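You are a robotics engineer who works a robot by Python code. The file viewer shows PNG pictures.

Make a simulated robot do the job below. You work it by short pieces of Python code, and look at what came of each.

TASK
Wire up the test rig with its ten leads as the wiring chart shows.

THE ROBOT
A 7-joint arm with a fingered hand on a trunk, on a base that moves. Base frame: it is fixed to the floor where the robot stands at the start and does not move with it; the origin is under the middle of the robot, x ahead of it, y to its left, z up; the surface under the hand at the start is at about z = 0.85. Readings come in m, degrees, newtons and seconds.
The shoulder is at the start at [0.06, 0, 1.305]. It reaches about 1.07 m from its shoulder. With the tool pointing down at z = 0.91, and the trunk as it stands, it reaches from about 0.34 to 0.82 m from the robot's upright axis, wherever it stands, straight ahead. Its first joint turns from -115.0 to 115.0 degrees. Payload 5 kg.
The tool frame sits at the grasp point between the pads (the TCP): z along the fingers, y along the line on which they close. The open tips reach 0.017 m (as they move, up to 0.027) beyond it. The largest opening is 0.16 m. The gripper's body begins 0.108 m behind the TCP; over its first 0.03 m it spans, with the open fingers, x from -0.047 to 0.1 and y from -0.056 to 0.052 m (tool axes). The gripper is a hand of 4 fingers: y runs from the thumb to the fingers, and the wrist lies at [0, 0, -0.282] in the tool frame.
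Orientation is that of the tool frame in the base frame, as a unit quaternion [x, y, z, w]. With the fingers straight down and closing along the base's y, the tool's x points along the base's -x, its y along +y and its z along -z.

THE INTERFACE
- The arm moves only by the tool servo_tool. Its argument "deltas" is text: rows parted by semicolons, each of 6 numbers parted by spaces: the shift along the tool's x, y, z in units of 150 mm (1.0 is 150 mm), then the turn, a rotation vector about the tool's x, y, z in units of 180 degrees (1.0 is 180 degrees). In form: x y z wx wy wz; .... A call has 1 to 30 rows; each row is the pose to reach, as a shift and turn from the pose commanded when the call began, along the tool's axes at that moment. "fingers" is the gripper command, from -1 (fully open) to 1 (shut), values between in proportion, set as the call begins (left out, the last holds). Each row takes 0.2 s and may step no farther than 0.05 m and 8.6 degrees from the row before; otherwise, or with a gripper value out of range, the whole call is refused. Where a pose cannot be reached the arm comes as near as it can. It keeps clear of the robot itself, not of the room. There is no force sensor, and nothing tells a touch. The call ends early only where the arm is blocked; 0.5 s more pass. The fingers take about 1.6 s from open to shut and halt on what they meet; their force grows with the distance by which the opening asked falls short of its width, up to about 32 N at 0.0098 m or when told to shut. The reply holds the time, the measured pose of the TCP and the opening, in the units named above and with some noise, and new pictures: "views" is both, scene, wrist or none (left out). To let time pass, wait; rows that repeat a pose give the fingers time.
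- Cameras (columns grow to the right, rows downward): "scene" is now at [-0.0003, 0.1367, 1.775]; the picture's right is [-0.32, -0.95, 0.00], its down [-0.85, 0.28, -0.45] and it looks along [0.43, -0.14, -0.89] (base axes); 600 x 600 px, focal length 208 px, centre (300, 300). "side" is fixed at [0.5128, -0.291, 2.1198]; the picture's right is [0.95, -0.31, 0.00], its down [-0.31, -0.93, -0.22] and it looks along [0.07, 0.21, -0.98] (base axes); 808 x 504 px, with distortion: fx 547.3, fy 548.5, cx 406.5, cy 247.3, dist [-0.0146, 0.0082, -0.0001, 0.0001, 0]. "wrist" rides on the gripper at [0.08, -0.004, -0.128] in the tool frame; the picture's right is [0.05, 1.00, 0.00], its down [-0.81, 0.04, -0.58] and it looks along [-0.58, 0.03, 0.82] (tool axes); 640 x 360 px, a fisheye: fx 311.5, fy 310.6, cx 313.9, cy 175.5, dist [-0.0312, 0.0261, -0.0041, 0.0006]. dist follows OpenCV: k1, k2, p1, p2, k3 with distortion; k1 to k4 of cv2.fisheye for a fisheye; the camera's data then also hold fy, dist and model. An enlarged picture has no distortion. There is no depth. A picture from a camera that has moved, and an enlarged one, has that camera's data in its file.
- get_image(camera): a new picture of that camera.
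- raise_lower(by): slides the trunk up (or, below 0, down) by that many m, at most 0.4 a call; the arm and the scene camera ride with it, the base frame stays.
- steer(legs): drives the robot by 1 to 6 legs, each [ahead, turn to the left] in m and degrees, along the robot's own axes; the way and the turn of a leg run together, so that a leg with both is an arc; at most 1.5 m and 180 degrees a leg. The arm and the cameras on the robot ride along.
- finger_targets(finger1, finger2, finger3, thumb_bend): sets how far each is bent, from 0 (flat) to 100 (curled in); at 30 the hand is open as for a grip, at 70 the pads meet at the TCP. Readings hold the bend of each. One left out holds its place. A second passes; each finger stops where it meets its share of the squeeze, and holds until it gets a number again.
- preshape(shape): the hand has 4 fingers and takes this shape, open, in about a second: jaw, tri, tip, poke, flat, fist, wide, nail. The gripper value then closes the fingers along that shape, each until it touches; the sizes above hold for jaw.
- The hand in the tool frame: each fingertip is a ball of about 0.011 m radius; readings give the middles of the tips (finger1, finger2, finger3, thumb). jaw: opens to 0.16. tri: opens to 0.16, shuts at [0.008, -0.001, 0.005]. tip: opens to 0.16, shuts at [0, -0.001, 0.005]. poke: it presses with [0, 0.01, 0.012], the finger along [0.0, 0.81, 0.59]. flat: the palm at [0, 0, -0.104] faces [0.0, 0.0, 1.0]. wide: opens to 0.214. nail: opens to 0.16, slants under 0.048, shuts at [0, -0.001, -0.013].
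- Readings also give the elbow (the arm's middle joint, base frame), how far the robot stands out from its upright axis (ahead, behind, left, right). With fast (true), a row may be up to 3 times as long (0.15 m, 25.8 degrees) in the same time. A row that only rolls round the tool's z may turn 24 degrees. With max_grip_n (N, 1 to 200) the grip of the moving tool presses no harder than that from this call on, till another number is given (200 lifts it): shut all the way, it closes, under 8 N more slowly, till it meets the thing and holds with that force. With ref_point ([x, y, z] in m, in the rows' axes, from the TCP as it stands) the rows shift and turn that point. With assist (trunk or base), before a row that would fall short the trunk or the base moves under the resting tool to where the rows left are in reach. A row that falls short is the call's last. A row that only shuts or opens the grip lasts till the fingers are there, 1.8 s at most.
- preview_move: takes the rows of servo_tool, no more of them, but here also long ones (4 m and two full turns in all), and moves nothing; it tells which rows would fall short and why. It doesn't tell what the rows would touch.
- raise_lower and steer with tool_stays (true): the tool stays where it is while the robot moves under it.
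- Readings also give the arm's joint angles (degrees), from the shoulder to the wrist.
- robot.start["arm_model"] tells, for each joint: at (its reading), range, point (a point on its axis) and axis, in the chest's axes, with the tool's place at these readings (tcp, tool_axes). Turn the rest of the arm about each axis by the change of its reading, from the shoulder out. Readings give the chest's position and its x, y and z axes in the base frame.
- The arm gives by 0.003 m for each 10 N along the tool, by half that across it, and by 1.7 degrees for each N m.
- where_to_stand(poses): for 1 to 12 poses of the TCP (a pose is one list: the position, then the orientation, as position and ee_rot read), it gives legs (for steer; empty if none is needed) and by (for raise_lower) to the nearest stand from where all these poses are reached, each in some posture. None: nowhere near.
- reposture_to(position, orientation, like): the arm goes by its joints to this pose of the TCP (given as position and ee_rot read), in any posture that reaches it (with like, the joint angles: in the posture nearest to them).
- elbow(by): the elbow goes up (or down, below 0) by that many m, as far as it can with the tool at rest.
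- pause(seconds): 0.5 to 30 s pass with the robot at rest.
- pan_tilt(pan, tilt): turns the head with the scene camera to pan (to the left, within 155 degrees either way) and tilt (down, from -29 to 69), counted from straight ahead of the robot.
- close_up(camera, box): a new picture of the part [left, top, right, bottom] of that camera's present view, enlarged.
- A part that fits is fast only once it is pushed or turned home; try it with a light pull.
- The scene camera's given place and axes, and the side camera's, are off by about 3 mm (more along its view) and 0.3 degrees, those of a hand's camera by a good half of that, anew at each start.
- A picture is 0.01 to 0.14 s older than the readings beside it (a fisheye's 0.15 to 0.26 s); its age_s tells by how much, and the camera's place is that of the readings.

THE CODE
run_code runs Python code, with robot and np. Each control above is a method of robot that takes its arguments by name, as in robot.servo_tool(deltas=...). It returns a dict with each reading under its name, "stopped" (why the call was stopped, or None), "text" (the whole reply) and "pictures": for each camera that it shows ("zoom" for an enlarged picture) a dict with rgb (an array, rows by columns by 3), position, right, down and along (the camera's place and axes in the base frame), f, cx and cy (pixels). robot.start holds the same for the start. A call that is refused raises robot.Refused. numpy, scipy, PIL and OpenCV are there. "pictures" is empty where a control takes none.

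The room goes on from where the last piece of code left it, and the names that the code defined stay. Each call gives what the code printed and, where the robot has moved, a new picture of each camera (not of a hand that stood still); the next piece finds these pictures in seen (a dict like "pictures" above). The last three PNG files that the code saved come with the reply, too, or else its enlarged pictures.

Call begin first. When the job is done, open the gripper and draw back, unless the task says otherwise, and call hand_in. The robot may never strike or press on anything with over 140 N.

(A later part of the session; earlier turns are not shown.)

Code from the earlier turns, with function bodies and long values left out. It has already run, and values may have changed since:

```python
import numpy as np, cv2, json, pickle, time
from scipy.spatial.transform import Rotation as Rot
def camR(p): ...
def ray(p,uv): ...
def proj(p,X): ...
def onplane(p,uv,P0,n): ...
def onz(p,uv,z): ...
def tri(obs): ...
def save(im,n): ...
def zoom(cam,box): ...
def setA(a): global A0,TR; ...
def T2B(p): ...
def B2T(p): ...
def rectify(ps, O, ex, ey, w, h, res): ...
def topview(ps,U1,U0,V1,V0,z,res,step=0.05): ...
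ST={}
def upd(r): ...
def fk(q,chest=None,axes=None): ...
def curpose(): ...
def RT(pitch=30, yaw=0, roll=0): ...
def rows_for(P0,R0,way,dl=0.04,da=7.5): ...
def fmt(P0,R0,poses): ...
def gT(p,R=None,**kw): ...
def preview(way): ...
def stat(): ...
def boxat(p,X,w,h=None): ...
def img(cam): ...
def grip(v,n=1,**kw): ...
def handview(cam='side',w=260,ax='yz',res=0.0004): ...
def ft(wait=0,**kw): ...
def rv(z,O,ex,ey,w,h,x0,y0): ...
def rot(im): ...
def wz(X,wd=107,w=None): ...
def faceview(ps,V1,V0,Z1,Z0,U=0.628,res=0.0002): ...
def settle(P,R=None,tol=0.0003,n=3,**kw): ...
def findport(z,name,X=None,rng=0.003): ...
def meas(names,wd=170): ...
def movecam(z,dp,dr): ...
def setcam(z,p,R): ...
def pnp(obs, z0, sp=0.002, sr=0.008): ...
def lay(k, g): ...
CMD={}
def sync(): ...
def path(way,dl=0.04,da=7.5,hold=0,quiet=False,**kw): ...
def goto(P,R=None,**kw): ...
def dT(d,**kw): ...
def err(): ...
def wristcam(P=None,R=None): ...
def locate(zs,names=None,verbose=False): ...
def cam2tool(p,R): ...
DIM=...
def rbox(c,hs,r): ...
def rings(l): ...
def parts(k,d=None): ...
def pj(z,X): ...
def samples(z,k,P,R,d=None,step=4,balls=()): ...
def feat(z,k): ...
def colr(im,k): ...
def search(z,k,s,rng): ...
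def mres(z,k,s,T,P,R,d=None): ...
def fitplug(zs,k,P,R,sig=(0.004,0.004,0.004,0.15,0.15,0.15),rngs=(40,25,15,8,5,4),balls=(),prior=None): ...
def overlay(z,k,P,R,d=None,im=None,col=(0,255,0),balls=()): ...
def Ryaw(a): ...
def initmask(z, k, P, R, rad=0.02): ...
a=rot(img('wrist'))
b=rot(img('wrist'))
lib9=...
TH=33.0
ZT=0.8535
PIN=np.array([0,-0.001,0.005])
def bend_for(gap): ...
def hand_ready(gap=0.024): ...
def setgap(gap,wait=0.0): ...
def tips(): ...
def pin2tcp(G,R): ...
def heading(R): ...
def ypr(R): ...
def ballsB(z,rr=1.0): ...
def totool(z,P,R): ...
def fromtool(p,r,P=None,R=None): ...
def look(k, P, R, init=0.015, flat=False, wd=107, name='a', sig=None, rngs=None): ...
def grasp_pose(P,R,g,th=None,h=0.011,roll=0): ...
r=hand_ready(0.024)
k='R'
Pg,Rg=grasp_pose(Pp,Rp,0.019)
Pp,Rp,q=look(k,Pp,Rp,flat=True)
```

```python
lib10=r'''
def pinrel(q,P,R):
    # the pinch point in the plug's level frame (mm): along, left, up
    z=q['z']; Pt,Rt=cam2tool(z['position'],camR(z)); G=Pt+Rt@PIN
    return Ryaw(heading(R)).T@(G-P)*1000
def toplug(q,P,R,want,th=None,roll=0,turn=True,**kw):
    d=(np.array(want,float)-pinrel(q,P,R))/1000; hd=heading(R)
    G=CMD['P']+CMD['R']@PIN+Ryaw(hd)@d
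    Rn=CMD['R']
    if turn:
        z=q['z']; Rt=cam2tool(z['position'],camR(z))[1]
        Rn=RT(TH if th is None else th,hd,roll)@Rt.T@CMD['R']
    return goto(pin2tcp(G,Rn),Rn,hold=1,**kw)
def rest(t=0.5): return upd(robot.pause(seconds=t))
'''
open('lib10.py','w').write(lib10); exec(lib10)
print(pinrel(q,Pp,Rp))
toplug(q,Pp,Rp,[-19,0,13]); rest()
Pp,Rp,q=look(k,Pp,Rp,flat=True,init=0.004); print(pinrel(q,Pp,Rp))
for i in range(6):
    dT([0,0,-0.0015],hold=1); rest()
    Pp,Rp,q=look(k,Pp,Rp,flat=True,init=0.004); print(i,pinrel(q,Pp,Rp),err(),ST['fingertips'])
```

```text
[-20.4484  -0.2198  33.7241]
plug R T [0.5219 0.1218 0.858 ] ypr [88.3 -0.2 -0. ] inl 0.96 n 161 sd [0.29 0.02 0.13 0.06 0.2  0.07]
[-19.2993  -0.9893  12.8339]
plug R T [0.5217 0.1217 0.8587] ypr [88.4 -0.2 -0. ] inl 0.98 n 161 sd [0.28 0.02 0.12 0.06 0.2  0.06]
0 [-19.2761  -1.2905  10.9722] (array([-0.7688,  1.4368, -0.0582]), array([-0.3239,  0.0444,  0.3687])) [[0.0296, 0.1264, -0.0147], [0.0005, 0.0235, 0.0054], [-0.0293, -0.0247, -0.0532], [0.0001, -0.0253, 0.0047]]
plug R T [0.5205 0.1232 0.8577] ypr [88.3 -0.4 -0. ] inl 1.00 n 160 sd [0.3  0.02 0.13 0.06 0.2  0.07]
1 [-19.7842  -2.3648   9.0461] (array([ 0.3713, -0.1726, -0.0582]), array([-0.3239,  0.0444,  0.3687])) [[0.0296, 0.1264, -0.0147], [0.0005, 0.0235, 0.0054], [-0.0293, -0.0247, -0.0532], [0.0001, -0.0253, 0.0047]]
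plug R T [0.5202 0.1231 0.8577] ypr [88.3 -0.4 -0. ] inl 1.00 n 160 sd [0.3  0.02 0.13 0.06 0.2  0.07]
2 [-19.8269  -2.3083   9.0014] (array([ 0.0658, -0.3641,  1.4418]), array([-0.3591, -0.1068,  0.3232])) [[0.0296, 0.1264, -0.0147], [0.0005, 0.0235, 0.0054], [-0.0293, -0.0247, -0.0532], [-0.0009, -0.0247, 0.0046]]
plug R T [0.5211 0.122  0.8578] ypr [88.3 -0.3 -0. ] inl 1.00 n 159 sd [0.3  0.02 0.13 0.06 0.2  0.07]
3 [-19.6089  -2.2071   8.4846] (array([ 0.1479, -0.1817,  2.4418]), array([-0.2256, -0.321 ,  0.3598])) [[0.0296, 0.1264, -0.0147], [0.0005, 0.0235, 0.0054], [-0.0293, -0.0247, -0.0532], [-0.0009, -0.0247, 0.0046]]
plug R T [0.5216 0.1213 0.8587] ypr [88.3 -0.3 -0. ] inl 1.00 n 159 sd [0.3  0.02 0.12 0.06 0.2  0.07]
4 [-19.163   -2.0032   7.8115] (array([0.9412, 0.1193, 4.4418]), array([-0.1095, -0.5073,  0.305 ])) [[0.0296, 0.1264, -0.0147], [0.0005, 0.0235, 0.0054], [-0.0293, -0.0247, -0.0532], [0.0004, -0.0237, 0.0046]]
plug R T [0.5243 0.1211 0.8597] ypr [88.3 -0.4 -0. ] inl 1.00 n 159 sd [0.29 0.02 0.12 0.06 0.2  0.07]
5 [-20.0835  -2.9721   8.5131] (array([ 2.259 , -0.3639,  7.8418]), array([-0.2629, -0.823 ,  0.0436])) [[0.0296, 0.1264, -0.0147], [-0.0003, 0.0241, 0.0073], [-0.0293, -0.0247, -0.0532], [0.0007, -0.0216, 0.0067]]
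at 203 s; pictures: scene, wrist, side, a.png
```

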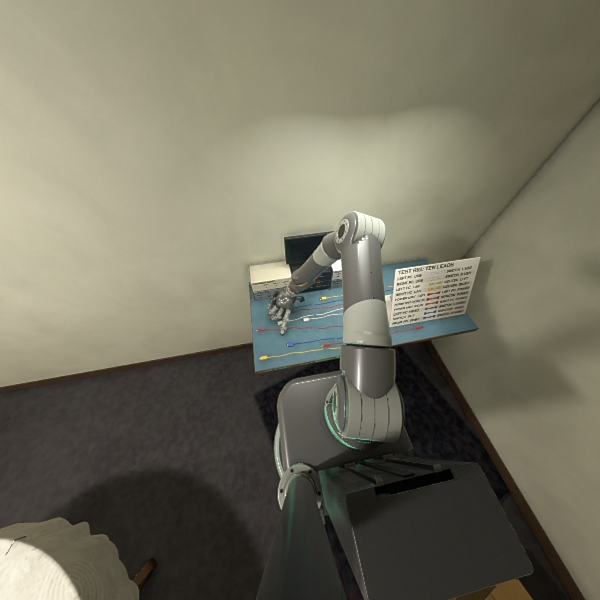

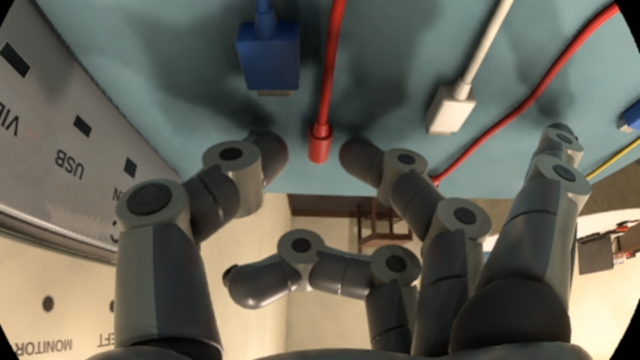

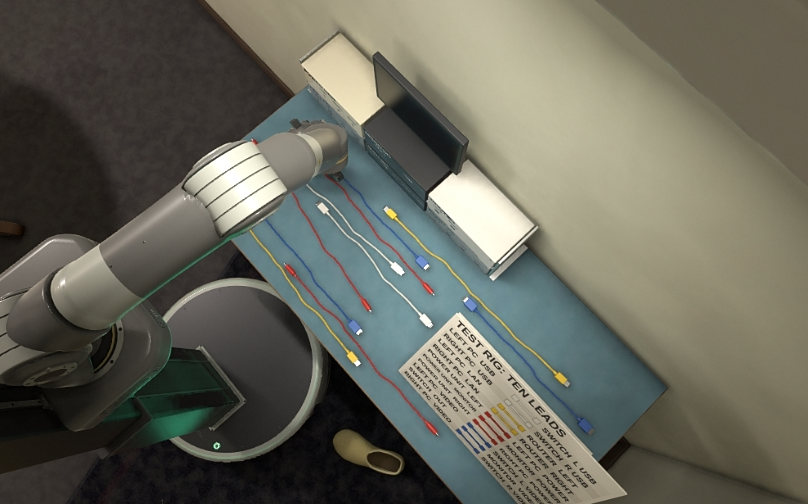

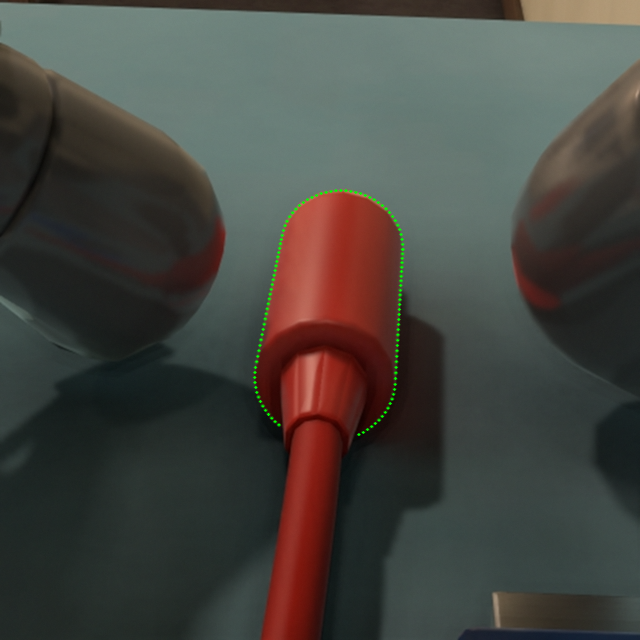

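```python
dT([0,0,0.009],hold=1); rest()
Pp,Rp,q=look(k,Pp,Rp,flat=True,init=0.004); print(pinrel(q,Pp,Rp),err(),tips())
toplug(q,Pp,Rp,[-19,0,8.7],turn=False,max_grip_n=10); rest()
Pp,Rp,q=look(k,Pp,Rp,flat=True,init=0.004); print(pinrel(q,Pp,Rp),err(),tips())
ims=[q['im']]
r=ft(1,finger2=72,thumb_bend=72); print(r['bend'],tips())
Pp,Rp,q=look(k,Pp,Rp,init=0.004); print(pinrel(q,Pp,Rp),err()); ims.append(q['im'])
pt,rt=totool(q['z'],Pp,Rp)
dT([0,0,0.01],dl=0.004); rest(); print(ST['bend'],tips())
Pp,Rp,q=look(k,*fromtool(pt,rt),init=0.012); print(pinrel(q,Pp,Rp),err()); ims.append(q['im'])
save(np.hstack(ims),'a')
```

```text
plug R T [0.5213 0.1223 0.8573] ypr [88.4 -0.2 -0. ] inl 0.96 n 162 sd [0.28 0.02 0.12 0.06 0.2  0.07]
[-19.6582  -2.1562  11.9737] (array([-1.7124, -0.6607, -0.2582]), array([-0.2307,  0.1024,  0.3867])) (array([-0.0001,  0.0229,  0.0058]), array([-0.0003, -0.0252,  0.004 ]))
plug R T [0.5209 0.1225 0.8577] ypr [88.4 -0.2 -0. ] inl 1.00 n 160 sd [0.28 0.02 0.12 0.06 0.19 0.06]
[-18.3333   0.1145   9.2077] (array([-0.5016,  0.4618,  1.1155]), array([-0.2307,  0.1024,  0.3867])) (array([-0.0001,  0.0229,  0.0058]), array([-0.0003, -0.0252,  0.004 ]))
[0.0, 72.0, 100.0, 37.0] (array([-0.0002,  0.0066,  0.0041]), array([-0.0004, -0.0149,  0.0018]))
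plug R T [0.5223 0.1223 0.8571] ypr [87.2 -0.1 -0. ] inl 1.00 n 62 sd [0.46 0.15 1.66 0.06 4.07 0.36]
[-18.0561   1.7138  10.2665] (array([-0.2602,  2.2172,  1.6155]), array([-0.2307,  0.1024,  0.3867]))
[0.0, 72.0, 100.0, 39.0] (array([0.0002, 0.0062, 0.0035]), array([-0.0003, -0.0204,  0.0025]))
plug R T [0.5256 0.1219 0.8586] ypr [86.   0.1  0.1] inl 0.94 n 151 sd [0.24 0.02 0.12 0.06 0.19 0.07]
[-17.1171   3.8672  18.3487] (array([-0.3741,  1.7202,  1.2155]), array([-0.2307,  0.1024,  0.3867]))
at 210 s; pictures: scene, wrist, side, a.png
```

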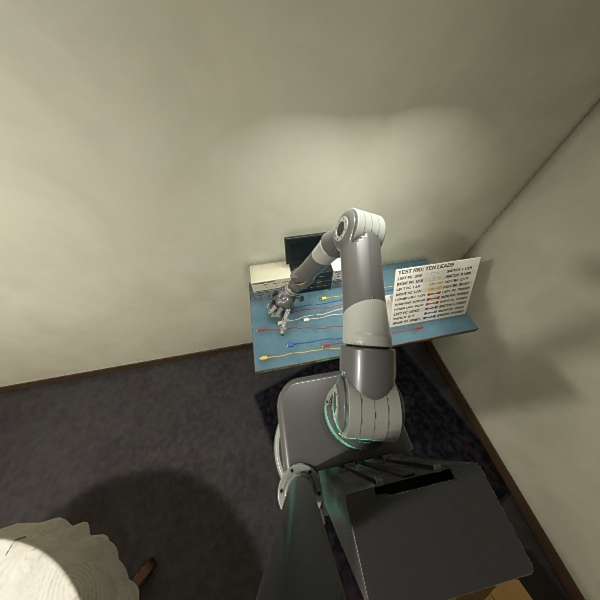

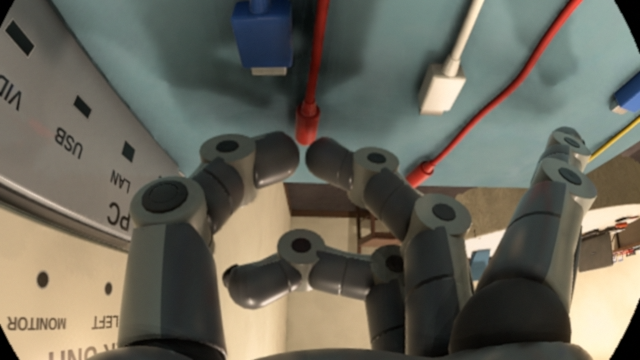

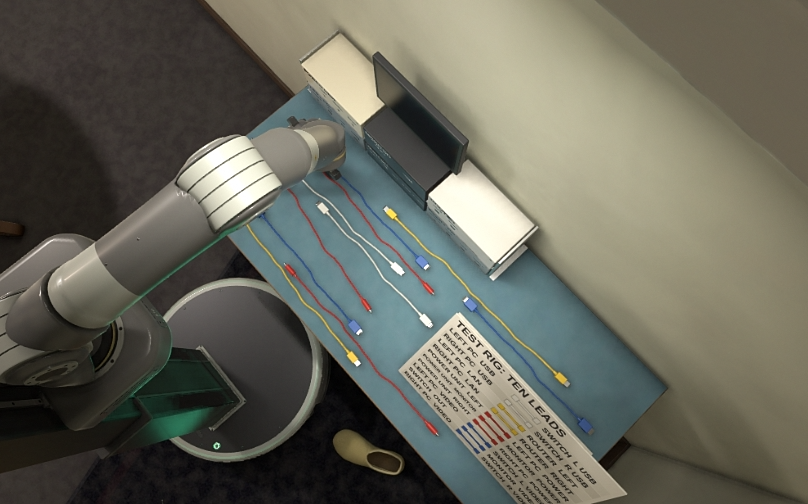

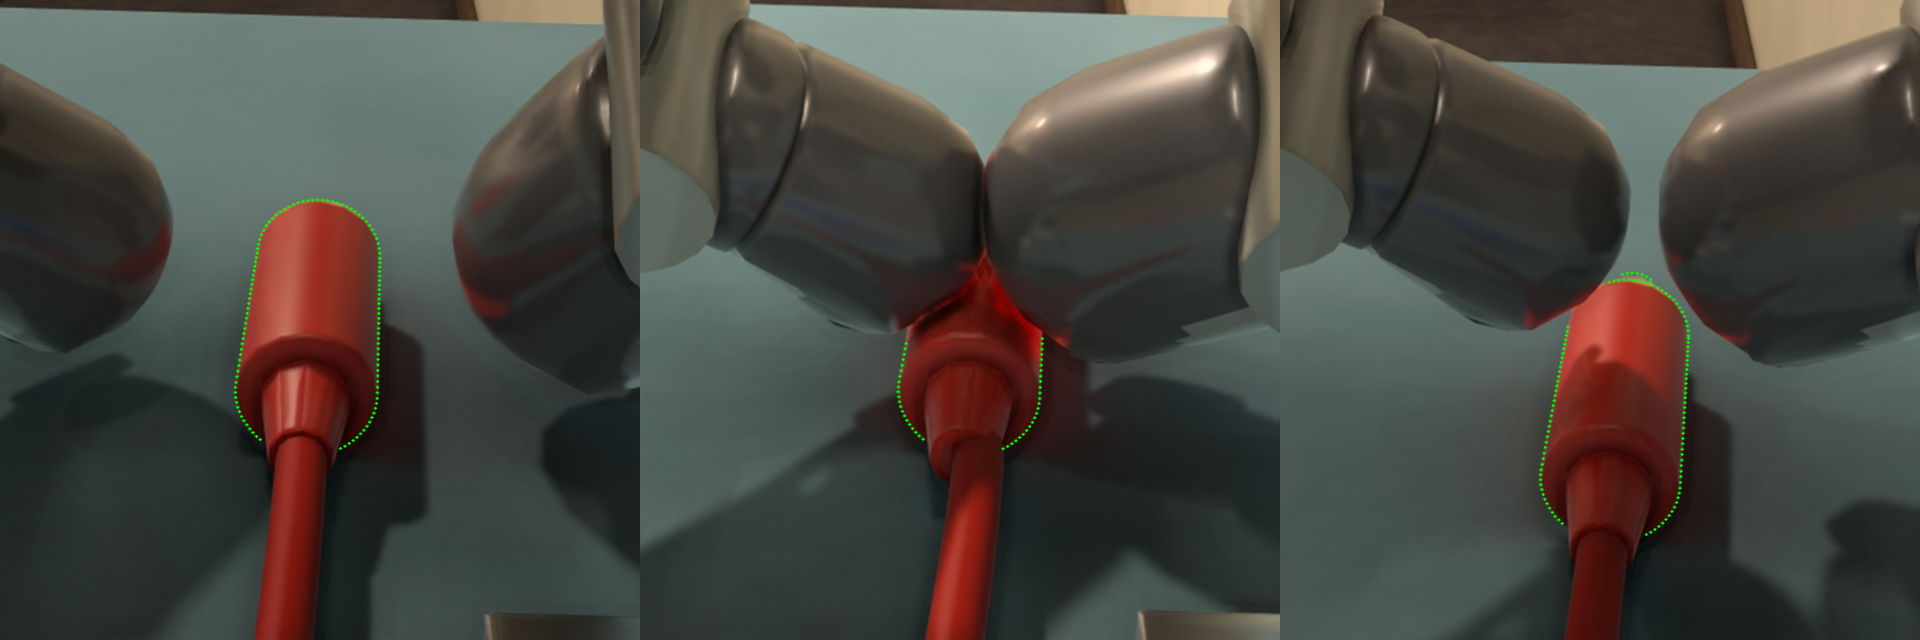

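```python
dT([-0.02,0,0.08]); 
def hv(wd=230):
    z=zoom('wrist',[314-wd/2,170-wd/2,314+wd/2,170+wd/2]); return cv2.resize(rot(z)[140:500],(480,270),interpolation=cv2.INTER_AREA)
ims=[]
def rec(t): print(t,ST['bend'],tips(),ST['gripper_width']); ims.append(hv())
ft(1,finger2=60,thumb_bend=60); rec('60')
ft(1,finger2=50,thumb_bend=30); rec('30')
upd(robot.preshape(shape='tip')); grip(0.6); ft(4,finger1=0,finger3=100); rec('tip .6')
ft(1,finger2=50,thumb_bend=68); rec('68')
ft(1,thumb_bend=72); rec('72')
ft(1,thumb_bend=80); rec('80')
ft(1,thumb_bend=60); rec('60')
ft(1,thumb_bend=70,finger2=70); rec('70/70')
ft(1,thumb_bend=73,finger2=73); rec('73/73')
save(np.vstack([np.hstack(ims[i:i+3]) for i in (0,3,6)]),'a')
```

```text
60 [0.0, 60.0, 100.0, 60.0] (array([-0.0002,  0.0304,  0.0062]), array([-0.0005, -0.0338,  0.0042])) 0.1505
30 [0.0, 50.0, 100.0, 54.0] (array([-0.0007,  0.0499,  0.0049]), array([ 0.    , -0.0598,  0.0075])) 0.1778
tip .6 [0.0, 62.0, 64.0, 62.0] (array([-0.0003,  0.0257,  0.0058]), array([ 0.0003, -0.0293,  0.0051])) 0.1439
68 [0.0, 50.0, 81.0, 68.0] (array([0.0005, 0.0504, 0.007 ]), array([-0.0003, -0.0169,  0.004 ])) 0.1329
72 [0.0, 50.0, 87.0, 72.0] (array([0.0005, 0.0504, 0.007 ]), array([ 0.0005, -0.0096,  0.0026])) 0.1246
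80 [0.0, 50.0, 93.0, 80.0] (array([0.0005, 0.0504, 0.007 ]), array([ 0.0011,  0.0048, -0.0062])) 0.1103
60 [0.0, 50.0, 99.0, 60.0] (array([0.0005, 0.0504, 0.007 ]), array([-0.0001, -0.0318,  0.0045])) 0.1474
70/70 [0.0, 63.0, 100.0, 70.0] (array([0.0002, 0.0234, 0.0093]), array([-0.0005, -0.0129,  0.0041])) 0.1289
73/73 [0.0, 71.0, 100.0, 38.0] (array([0.0004, 0.0082, 0.0024]), array([ 0.0003, -0.0117,  0.0019])) 0.1274
at 239 s; pictures: scene, wrist, side, a.png
```

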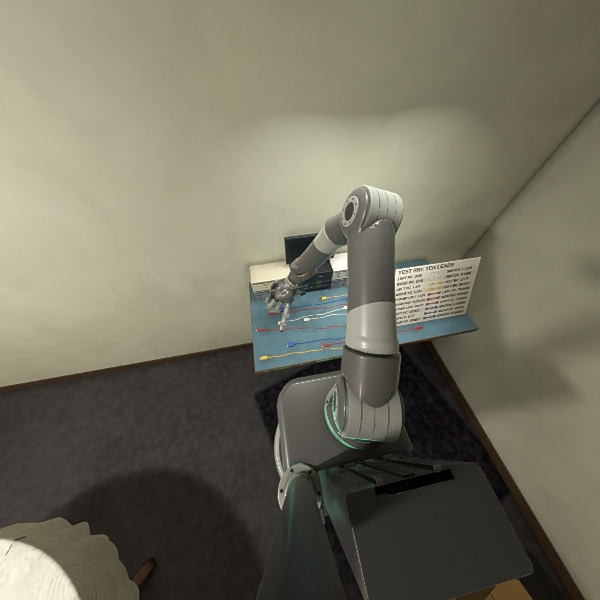

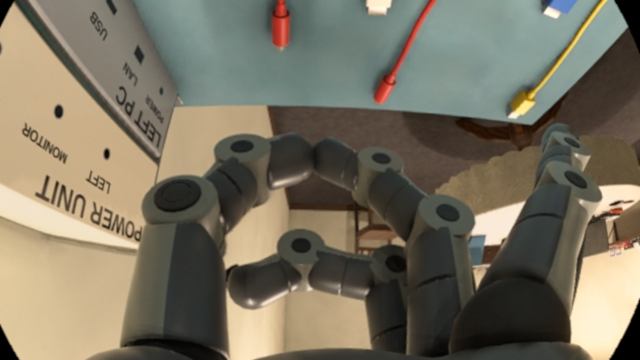

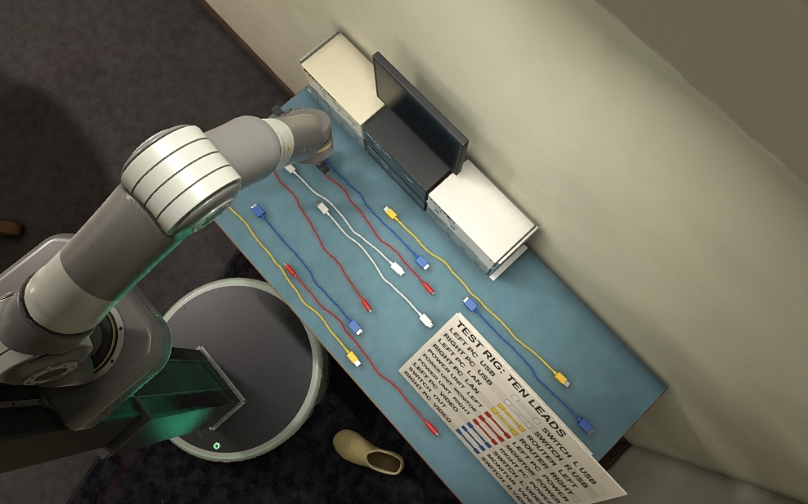

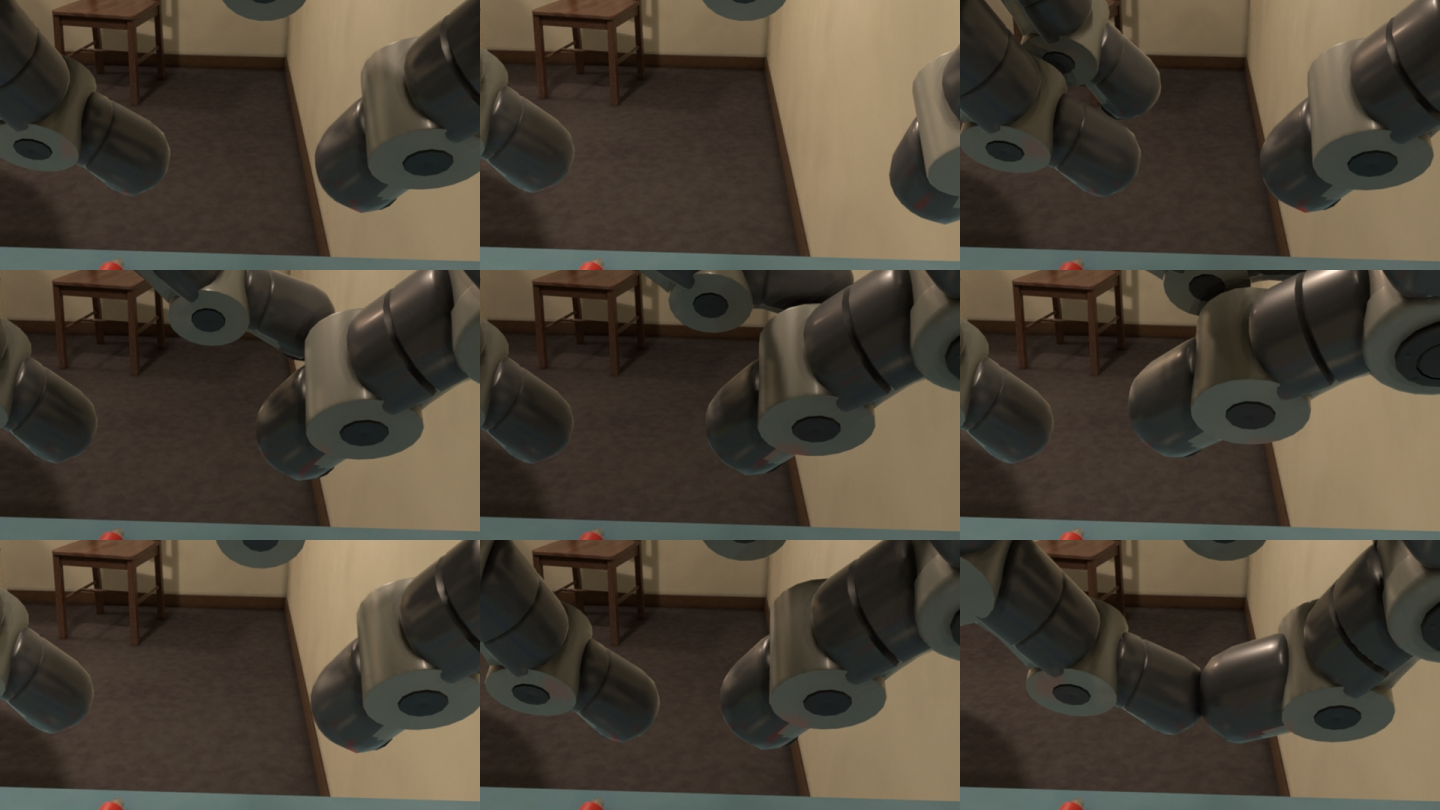

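```python
ims=[]
upd(robot.preshape(shape='tip')); rest(2); grip(0.8,max_grip_n=200); rec('tip .8')
grip(1); rest(1); rec('tip 1')
ft(1,finger3=100); rest(4); rec('tip 1 + f3')
upd(robot.preshape(shape='nail')); rest(2); grip(0.7); rec('nail .7')
grip(1); rest(1); rec('nail 1')
ft(1,finger3=100); rest(4); rec('nail 1 + f3')
ft(1,finger2=70,thumb_bend=70); rest(1); rec('nail -> 70/70')
ft(1,finger2=66,thumb_bend=66); rest(1); rec('nail -> 66/66')
ft(1,finger2=71,thumb_bend=71); rest(1); rec('nail -> 71/71')
save(np.vstack([np.hstack(ims[i:i+3]) for i in (0,3,6)]),'a')
```

```text
tip .8 [2.0, 66.0, 4.0, 66.0] (array([-0.0006,  0.0184,  0.0065]), array([-0.0008, -0.0207,  0.0044])) 0.0158
tip 1 [17.0, 71.0, 23.0, 70.0] (array([0.0002, 0.0079, 0.0059]), array([-0.0007, -0.0077,  0.003 ])) 0.0
tip 1 + f3 [20.0, 71.0, 100.0, 70.0] (array([0.0002, 0.0079, 0.0059]), array([-0.0007, -0.0077,  0.003 ])) 0.0998
nail .7 [4.0, 71.0, 3.0, 53.0] (array([-0.0006,  0.0202, -0.0127]), array([ 0.0006, -0.0264, -0.0133])) 0.0248
nail 1 [21.0, 77.0, 18.0, 86.0] (array([ 0.0005,  0.0052, -0.0142]), array([ 0.    , -0.0109, -0.0145])) 0.0003
nail 1 + f3 [24.0, 75.0, 94.0, 61.0] (array([-0.0007,  0.0068, -0.0113]), array([-0.0002, -0.0087, -0.0165])) 0.0969
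nail -> 70/70 [24.0, 70.0, 100.0, 70.0] (array([0.0001, 0.0112, 0.0059]), array([-0.0005, -0.0134,  0.004 ])) 0.0995
nail -> 66/66 [24.0, 66.0, 100.0, 66.0] (array([0.0001, 0.0181, 0.0063]), array([ 0.    , -0.0204,  0.004 ])) 0.1072
nail -> 71/71 [24.0, 70.0, 100.0, 70.0] (array([-0.0004,  0.0097,  0.0058]), array([-0.0003, -0.0122,  0.0031])) 0.0989
at 277 s; pictures: scene, wrist, side, a.png
```

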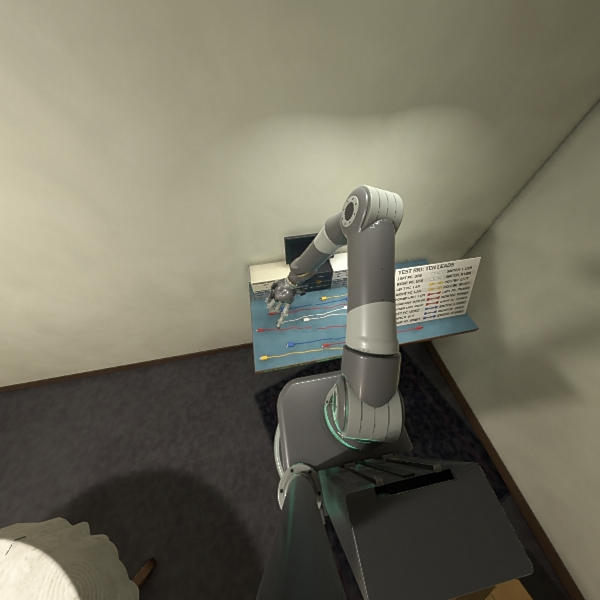

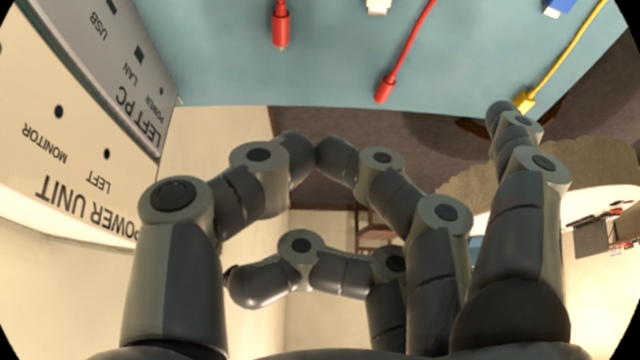

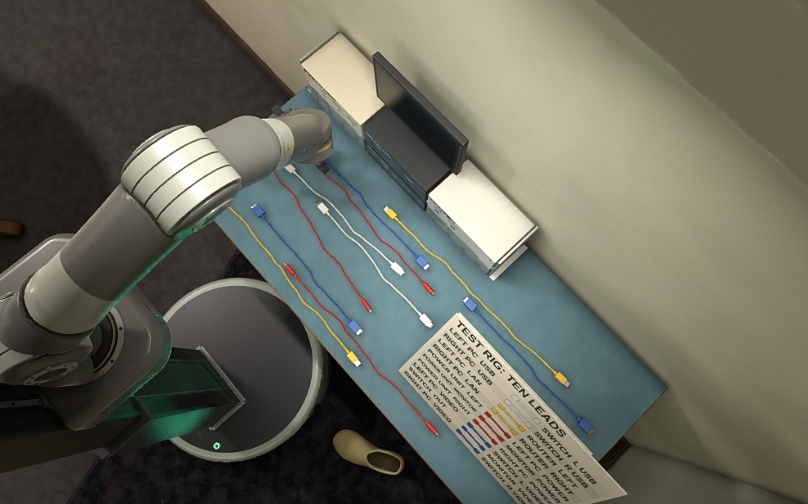

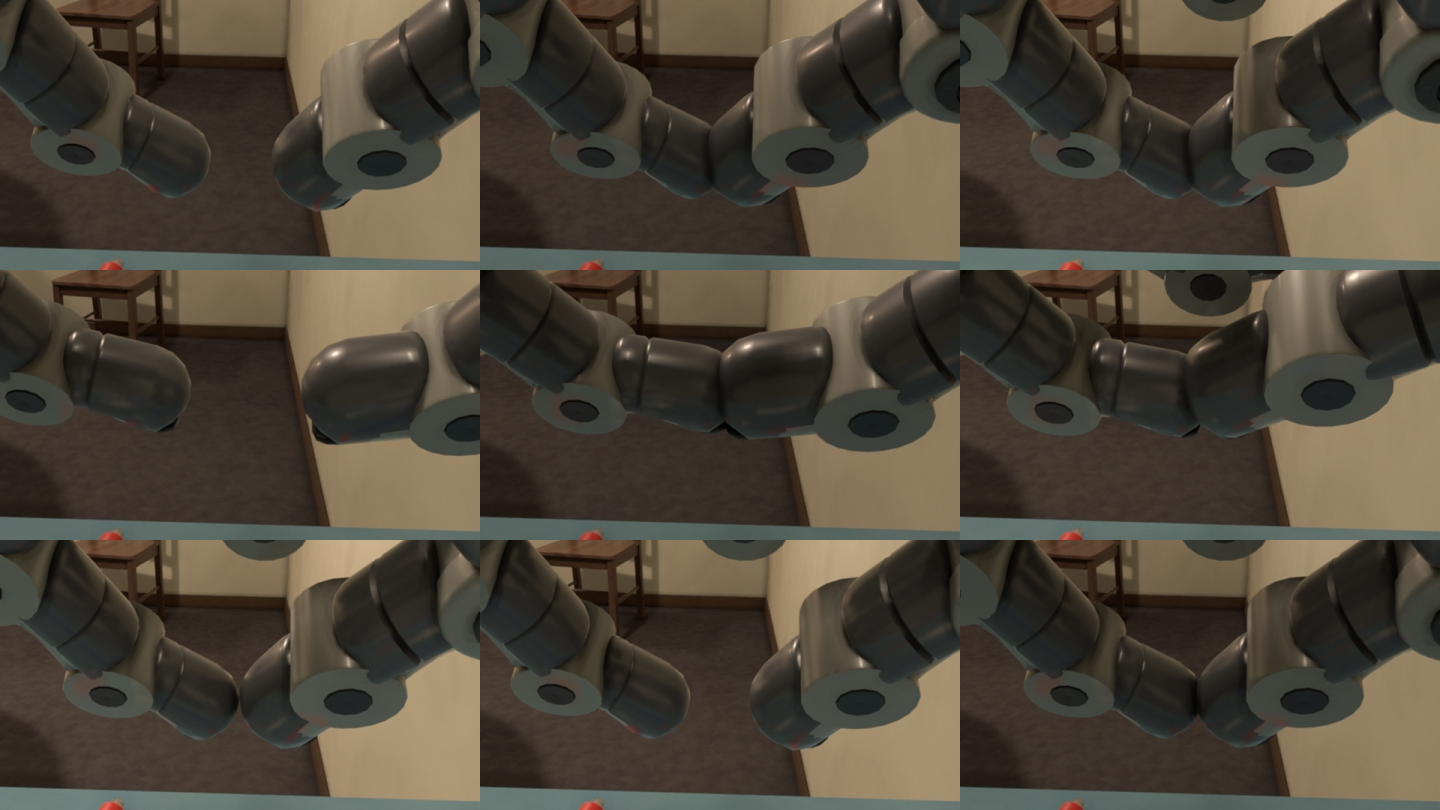

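```python
lib11=r'''
NAIL=np.array([0,-0.002,-0.013])
def gval(w): return 1-2*w/0.16
def rel(q,P,R,pt):
    z=q['z']; Pt,Rt=cam2tool(z['position'],camR(z))
    return Ryaw(heading(R)).T@(Pt+Rt@pt-P)*1000
def torel(q,P,R,pt,want,th=0,roll=0,turn=True,**kw):
    d=(np.array(want,float)-rel(q,P,R,pt))/1000; hd=heading(R)
    G=CMD['P']+CMD['R']@pt+Ryaw(hd)@d; Rn=CMD['R']
    if turn:
        z=q['z']; Rt=cam2tool(z['position'],camR(z))[1]
        Rn=RT(th,hd,roll)@Rt.T@CMD['R']
    return goto(G-Rn@pt,Rn,hold=1,**kw)
'''
open('lib11.py','w').write(lib11); exec(lib11)
upd(robot.preshape(shape='nail')); rest(3); grip(gval(0.024)); sync()
Rh=RT(0,heading(Rp)); G=Pp-Rp[:,0]*0.015; G[2]=ZT+0.013+0.02
goto(G-Rh@NAIL+[0,0,0.04],Rh); goto(G-Rh@NAIL,Rh); rest(); stat()
Pp,Rp,q=look(k,Pp,Rp,flat=True,init=0.01); print(rel(q,Pp,Rp,NAIL),tips())
torel(q,Pp,Rp,NAIL,[-15,0,11]); rest()
Pp,Rp,q=look(k,Pp,Rp,flat=True,init=0.004); print(rel(q,Pp,Rp,NAIL),tips())
for i in range(4):
    dT([0,0,-0.0015],hold=1); rest()
    Pp,Rp,q=look(k,Pp,Rp,flat=True,init=0.004); print(i,rel(q,Pp,Rp,NAIL),err()[0],ST['fingertips'])
```

```text
T pos [0.5257 0.1071 0.8739] z [ 0.0079  0.0024 -1.    ] y [-0.9973  0.0728 -0.0077] w 0.0233 bend [3.0, 69.0, 2.0, 54.0] q [-33.2, 59.9, -17.9, 94.1, -139.4, -35.6, 8.8] t 286.9
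plug R T [0.5264 0.1204 0.8572] ypr [86.1  1.7  0.1] inl 0.87 n 201 sd [0.11 0.02 0.14 0.06 0.38 0.06]
[-14.7816  -3.0753  32.2085] (array([ 0.0001,  0.0234, -0.0116]), array([-0.0001, -0.025 , -0.0137]))
plug R T [0.5254 0.1214 0.8572] ypr [86.1  1.5  0.1] inl 0.88 n 207 sd [0.11 0.02 0.12 0.06 0.31 0.06]
[-14.0282   0.07    10.4013] (array([ 0.0001,  0.0234, -0.0116]), array([-0.0001, -0.025 , -0.0137]))
plug R T [0.5262 0.1218 0.8579] ypr [86.1  1.4  0.1] inl 0.89 n 210 sd [0.1  0.02 0.12 0.06 0.29 0.06]
0 [-14.7852   0.1468   9.0764] [3.4109 0.592  1.0952] [[0.0302, 0.1215, -0.0116], [0.0001, 0.0234, -0.0116], [-0.0306, 0.1242, -0.0152], [-0.0001, -0.025, -0.0137]]
plug R T [0.5265 0.1214 0.8572] ypr [86.1  1.4  0. ] inl 0.89 n 213 sd [0.1  0.02 0.11 0.06 0.27 0.06]
1 [-14.608    0.0122   6.9377] [3.493  0.7744 1.6952] [[0.0302, 0.1215, -0.0116], [0.0001, 0.0234, -0.0116], [-0.0306, 0.1242, -0.0152], [-0.0001, -0.025, -0.0137]]
plug R T [0.5249 0.1211 0.8576] ypr [86.   1.3  0. ] inl 0.88 n 213 sd [0.1  0.02 0.11 0.06 0.26 0.06]
2 [-14.2989  -0.1139   5.4317] [4.0995 0.1726 0.9952] [[0.0302, 0.1215, -0.0116], [0.0001, 0.0234, -0.0116], [-0.0306, 0.1242, -0.0152], [-0.0001, -0.025, -0.0137]]
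plug R T [0.525  0.1213 0.8574] ypr [86.   1.2  0. ] inl 0.90 n 215 sd [0.1  0.02 0.11 0.06 0.27 0.05]
3 [-14.9453  -0.0746   5.2773] [ 4.1178 -0.2743  2.0952] [[0.0302, 0.1215, -0.0116], [0.0001, 0.0234, -0.0116], [-0.0306, 0.1242, -0.0152], [-0.0001, -0.025, -0.0137]]
at 292 s; pictures: scene, wrist, side, a.png
```

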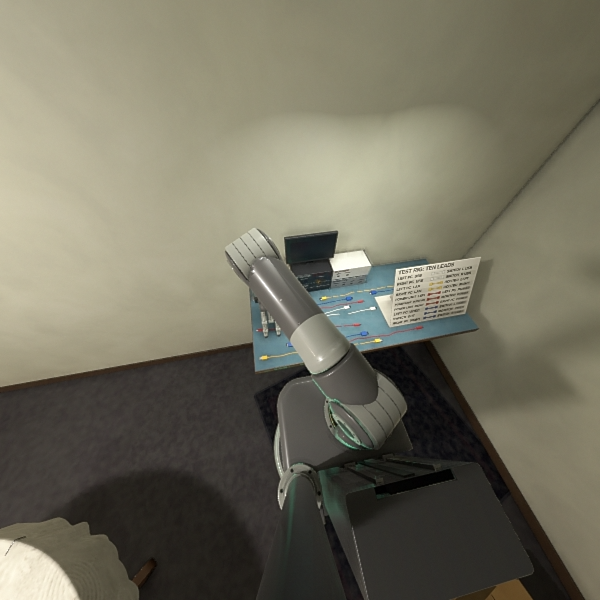

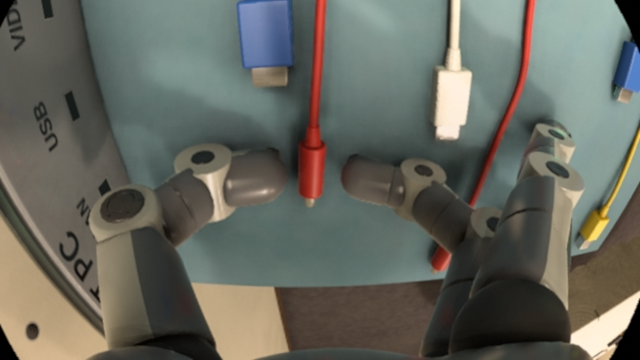

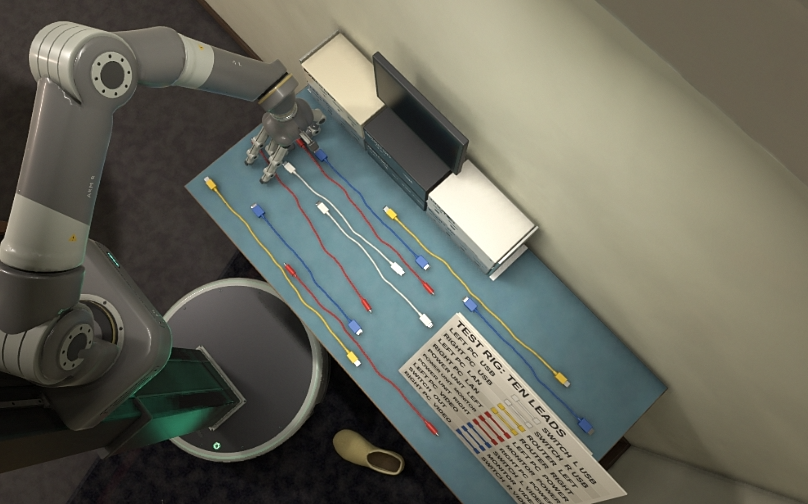

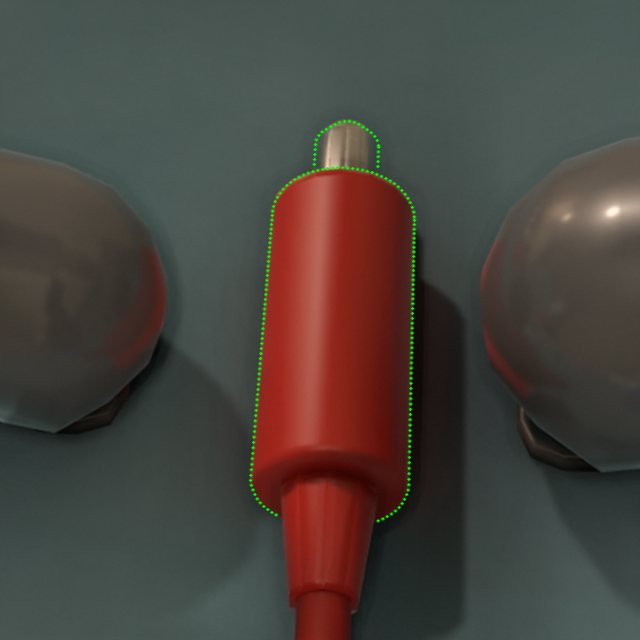

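```python
ims=[]
r=grip(1,n=3,max_grip_n=5); rest(1); print(ST['gripper_width'],ST['bend'],ST['fingertips'])
Pp,Rp,q=look(k,Pp,Rp,init=0.004); print(rel(q,Pp,Rp,NAIL)); ims.append(q['im'])
pt,rt=totool(q['z'],Pp,Rp)
dT([0,0,0.024],dl=0.008); rest(); print(ST['gripper_width'],ST['bend'],ST['fingertips'])
Pp,Rp,q=look(k,*fromtool(pt,rt),init=0.012); print(rel(q,Pp,Rp,NAIL)); ims.append(q['im'])
z=zoom('side',boxat(seen['side'],Pp,134)); ims.append(cv2.resize(z['rgb'][:,150:657],(640,640)))
save(np.hstack(ims),'a')
```

```text
0.0057 [9.0, 74.0, 11.0, 58.0] [[0.0298, 0.1157, -0.0074], [0.0003, 0.0118, -0.0113], [-0.03, 0.114, -0.0063], [-0.0001, -0.0169, -0.014]]
plug R T [0.5244 0.1218 0.8588] ypr [86.2  0.8  0. ] inl 0.80 n 117 sd [0.15 0.03 0.16 0.06 0.33 0.09]
[-15.2843   0.7197   5.728 ]
0.0054 [13.0, 74.0, 22.0, 59.0] [[0.03, 0.1109, -0.0031], [0.0003, 0.0118, -0.0113], [-0.0301, 0.1001, 0.0023], [-0.0001, -0.0169, -0.014]]
plug R T [0.5256 0.1213 0.8799] ypr [86.1 -0.1 -1. ] inl 0.81 n 118 sd [0.14 0.03 0.15 0.06 0.32 0.08]
[-15.387    0.706    5.7621]
at 297 s; pictures: scene, wrist, side, a.png
```

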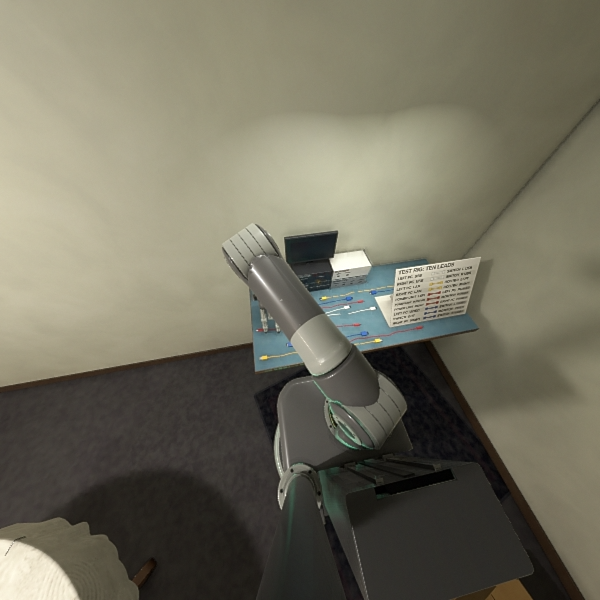

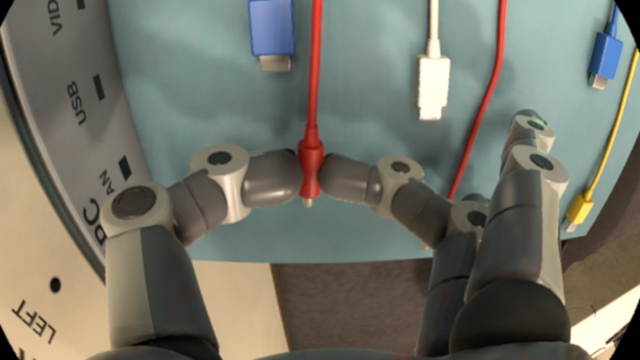

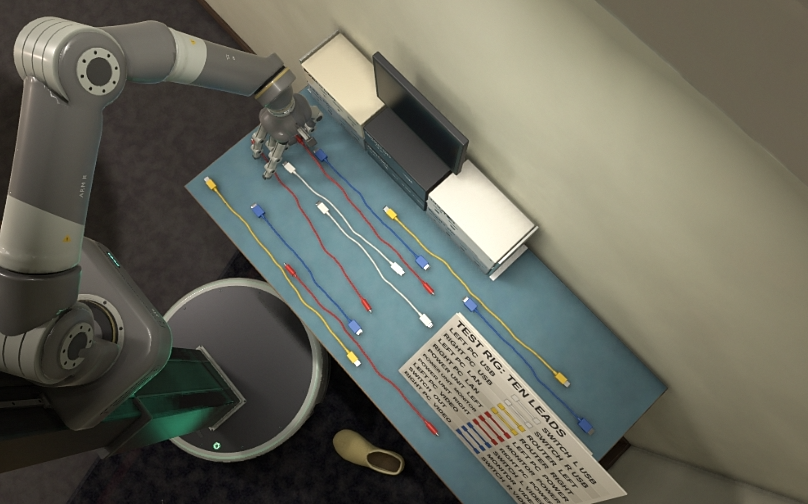

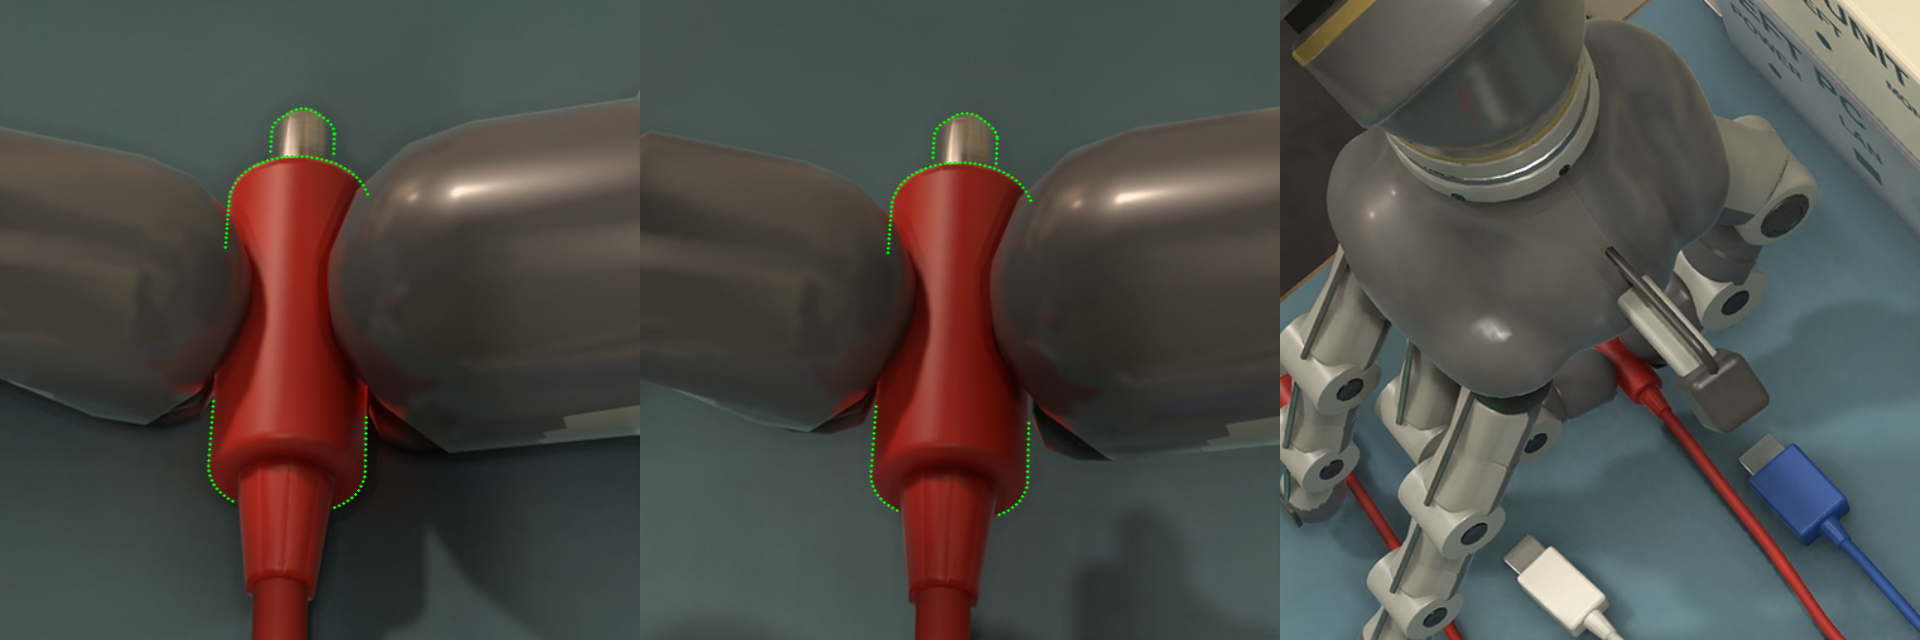

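```python
ims=[]
upd(robot.pan_tilt(pan=0,tilt=55))
def sideview(V1,V0,U,Z1=1.1,Z0=0.83,res=0.0004,wd=100):
    s=img('scene'); z=zoom('scene',boxat(s,T2B([U,(V1+V0)/2,(Z1+Z0)/2]),wd)); return faceview([z],V1,V0,Z1,Z0,U=U,res=res)
dT([-0.02,-0.02,0.05]); r=upd(robot.elbow(by=0.1)); stat()
dT([-0.03,-0.14,0.1]); rest(1); stat(); print(B2T(ST['elbow']))
P=B2T(curpose()[0])
save(sideview(0.1,-0.45,P[0],wd=130,res=0.0005),'b')
Pp,Rp,q=look(k,*fromtool(pt,rt),init=0.012); print(rel(q,Pp,Rp,NAIL))
```

```text
T pos [0.5025 0.0878 0.9211] z [-0.001   0.0017 -1.    ] y [-0.9974  0.0717  0.0011] w 0.0054 bend [13.0, 74.0, 22.0, 59.0] q [-29.2, 51.2, -13.8, 101.9, -149.0, -34.3, 13.0] t 299.6
T pos [ 0.4706 -0.0516  1.0188] z [-0.0027  0.0007 -1.    ] y [-0.9974  0.0717  0.0028] w 0.0054 bend [13.0, 74.0, 22.0, 59.0] q [-25.7, 36.4, -26.3, 115.0, -141.9, -40.3, -5.7] t 302.6
[0.227  0.0176 1.5959]
plug R T [ 0.4751 -0.0378  1.0281] ypr [86.2 -1.4 -1. ] inl 0.87 n 129 sd [0.14 0.03 0.15 0.06 0.34 0.07]
[-15.5723   0.7316   5.8047]
at 303 s; pictures: scene, wrist, side, b.png, a.png
```

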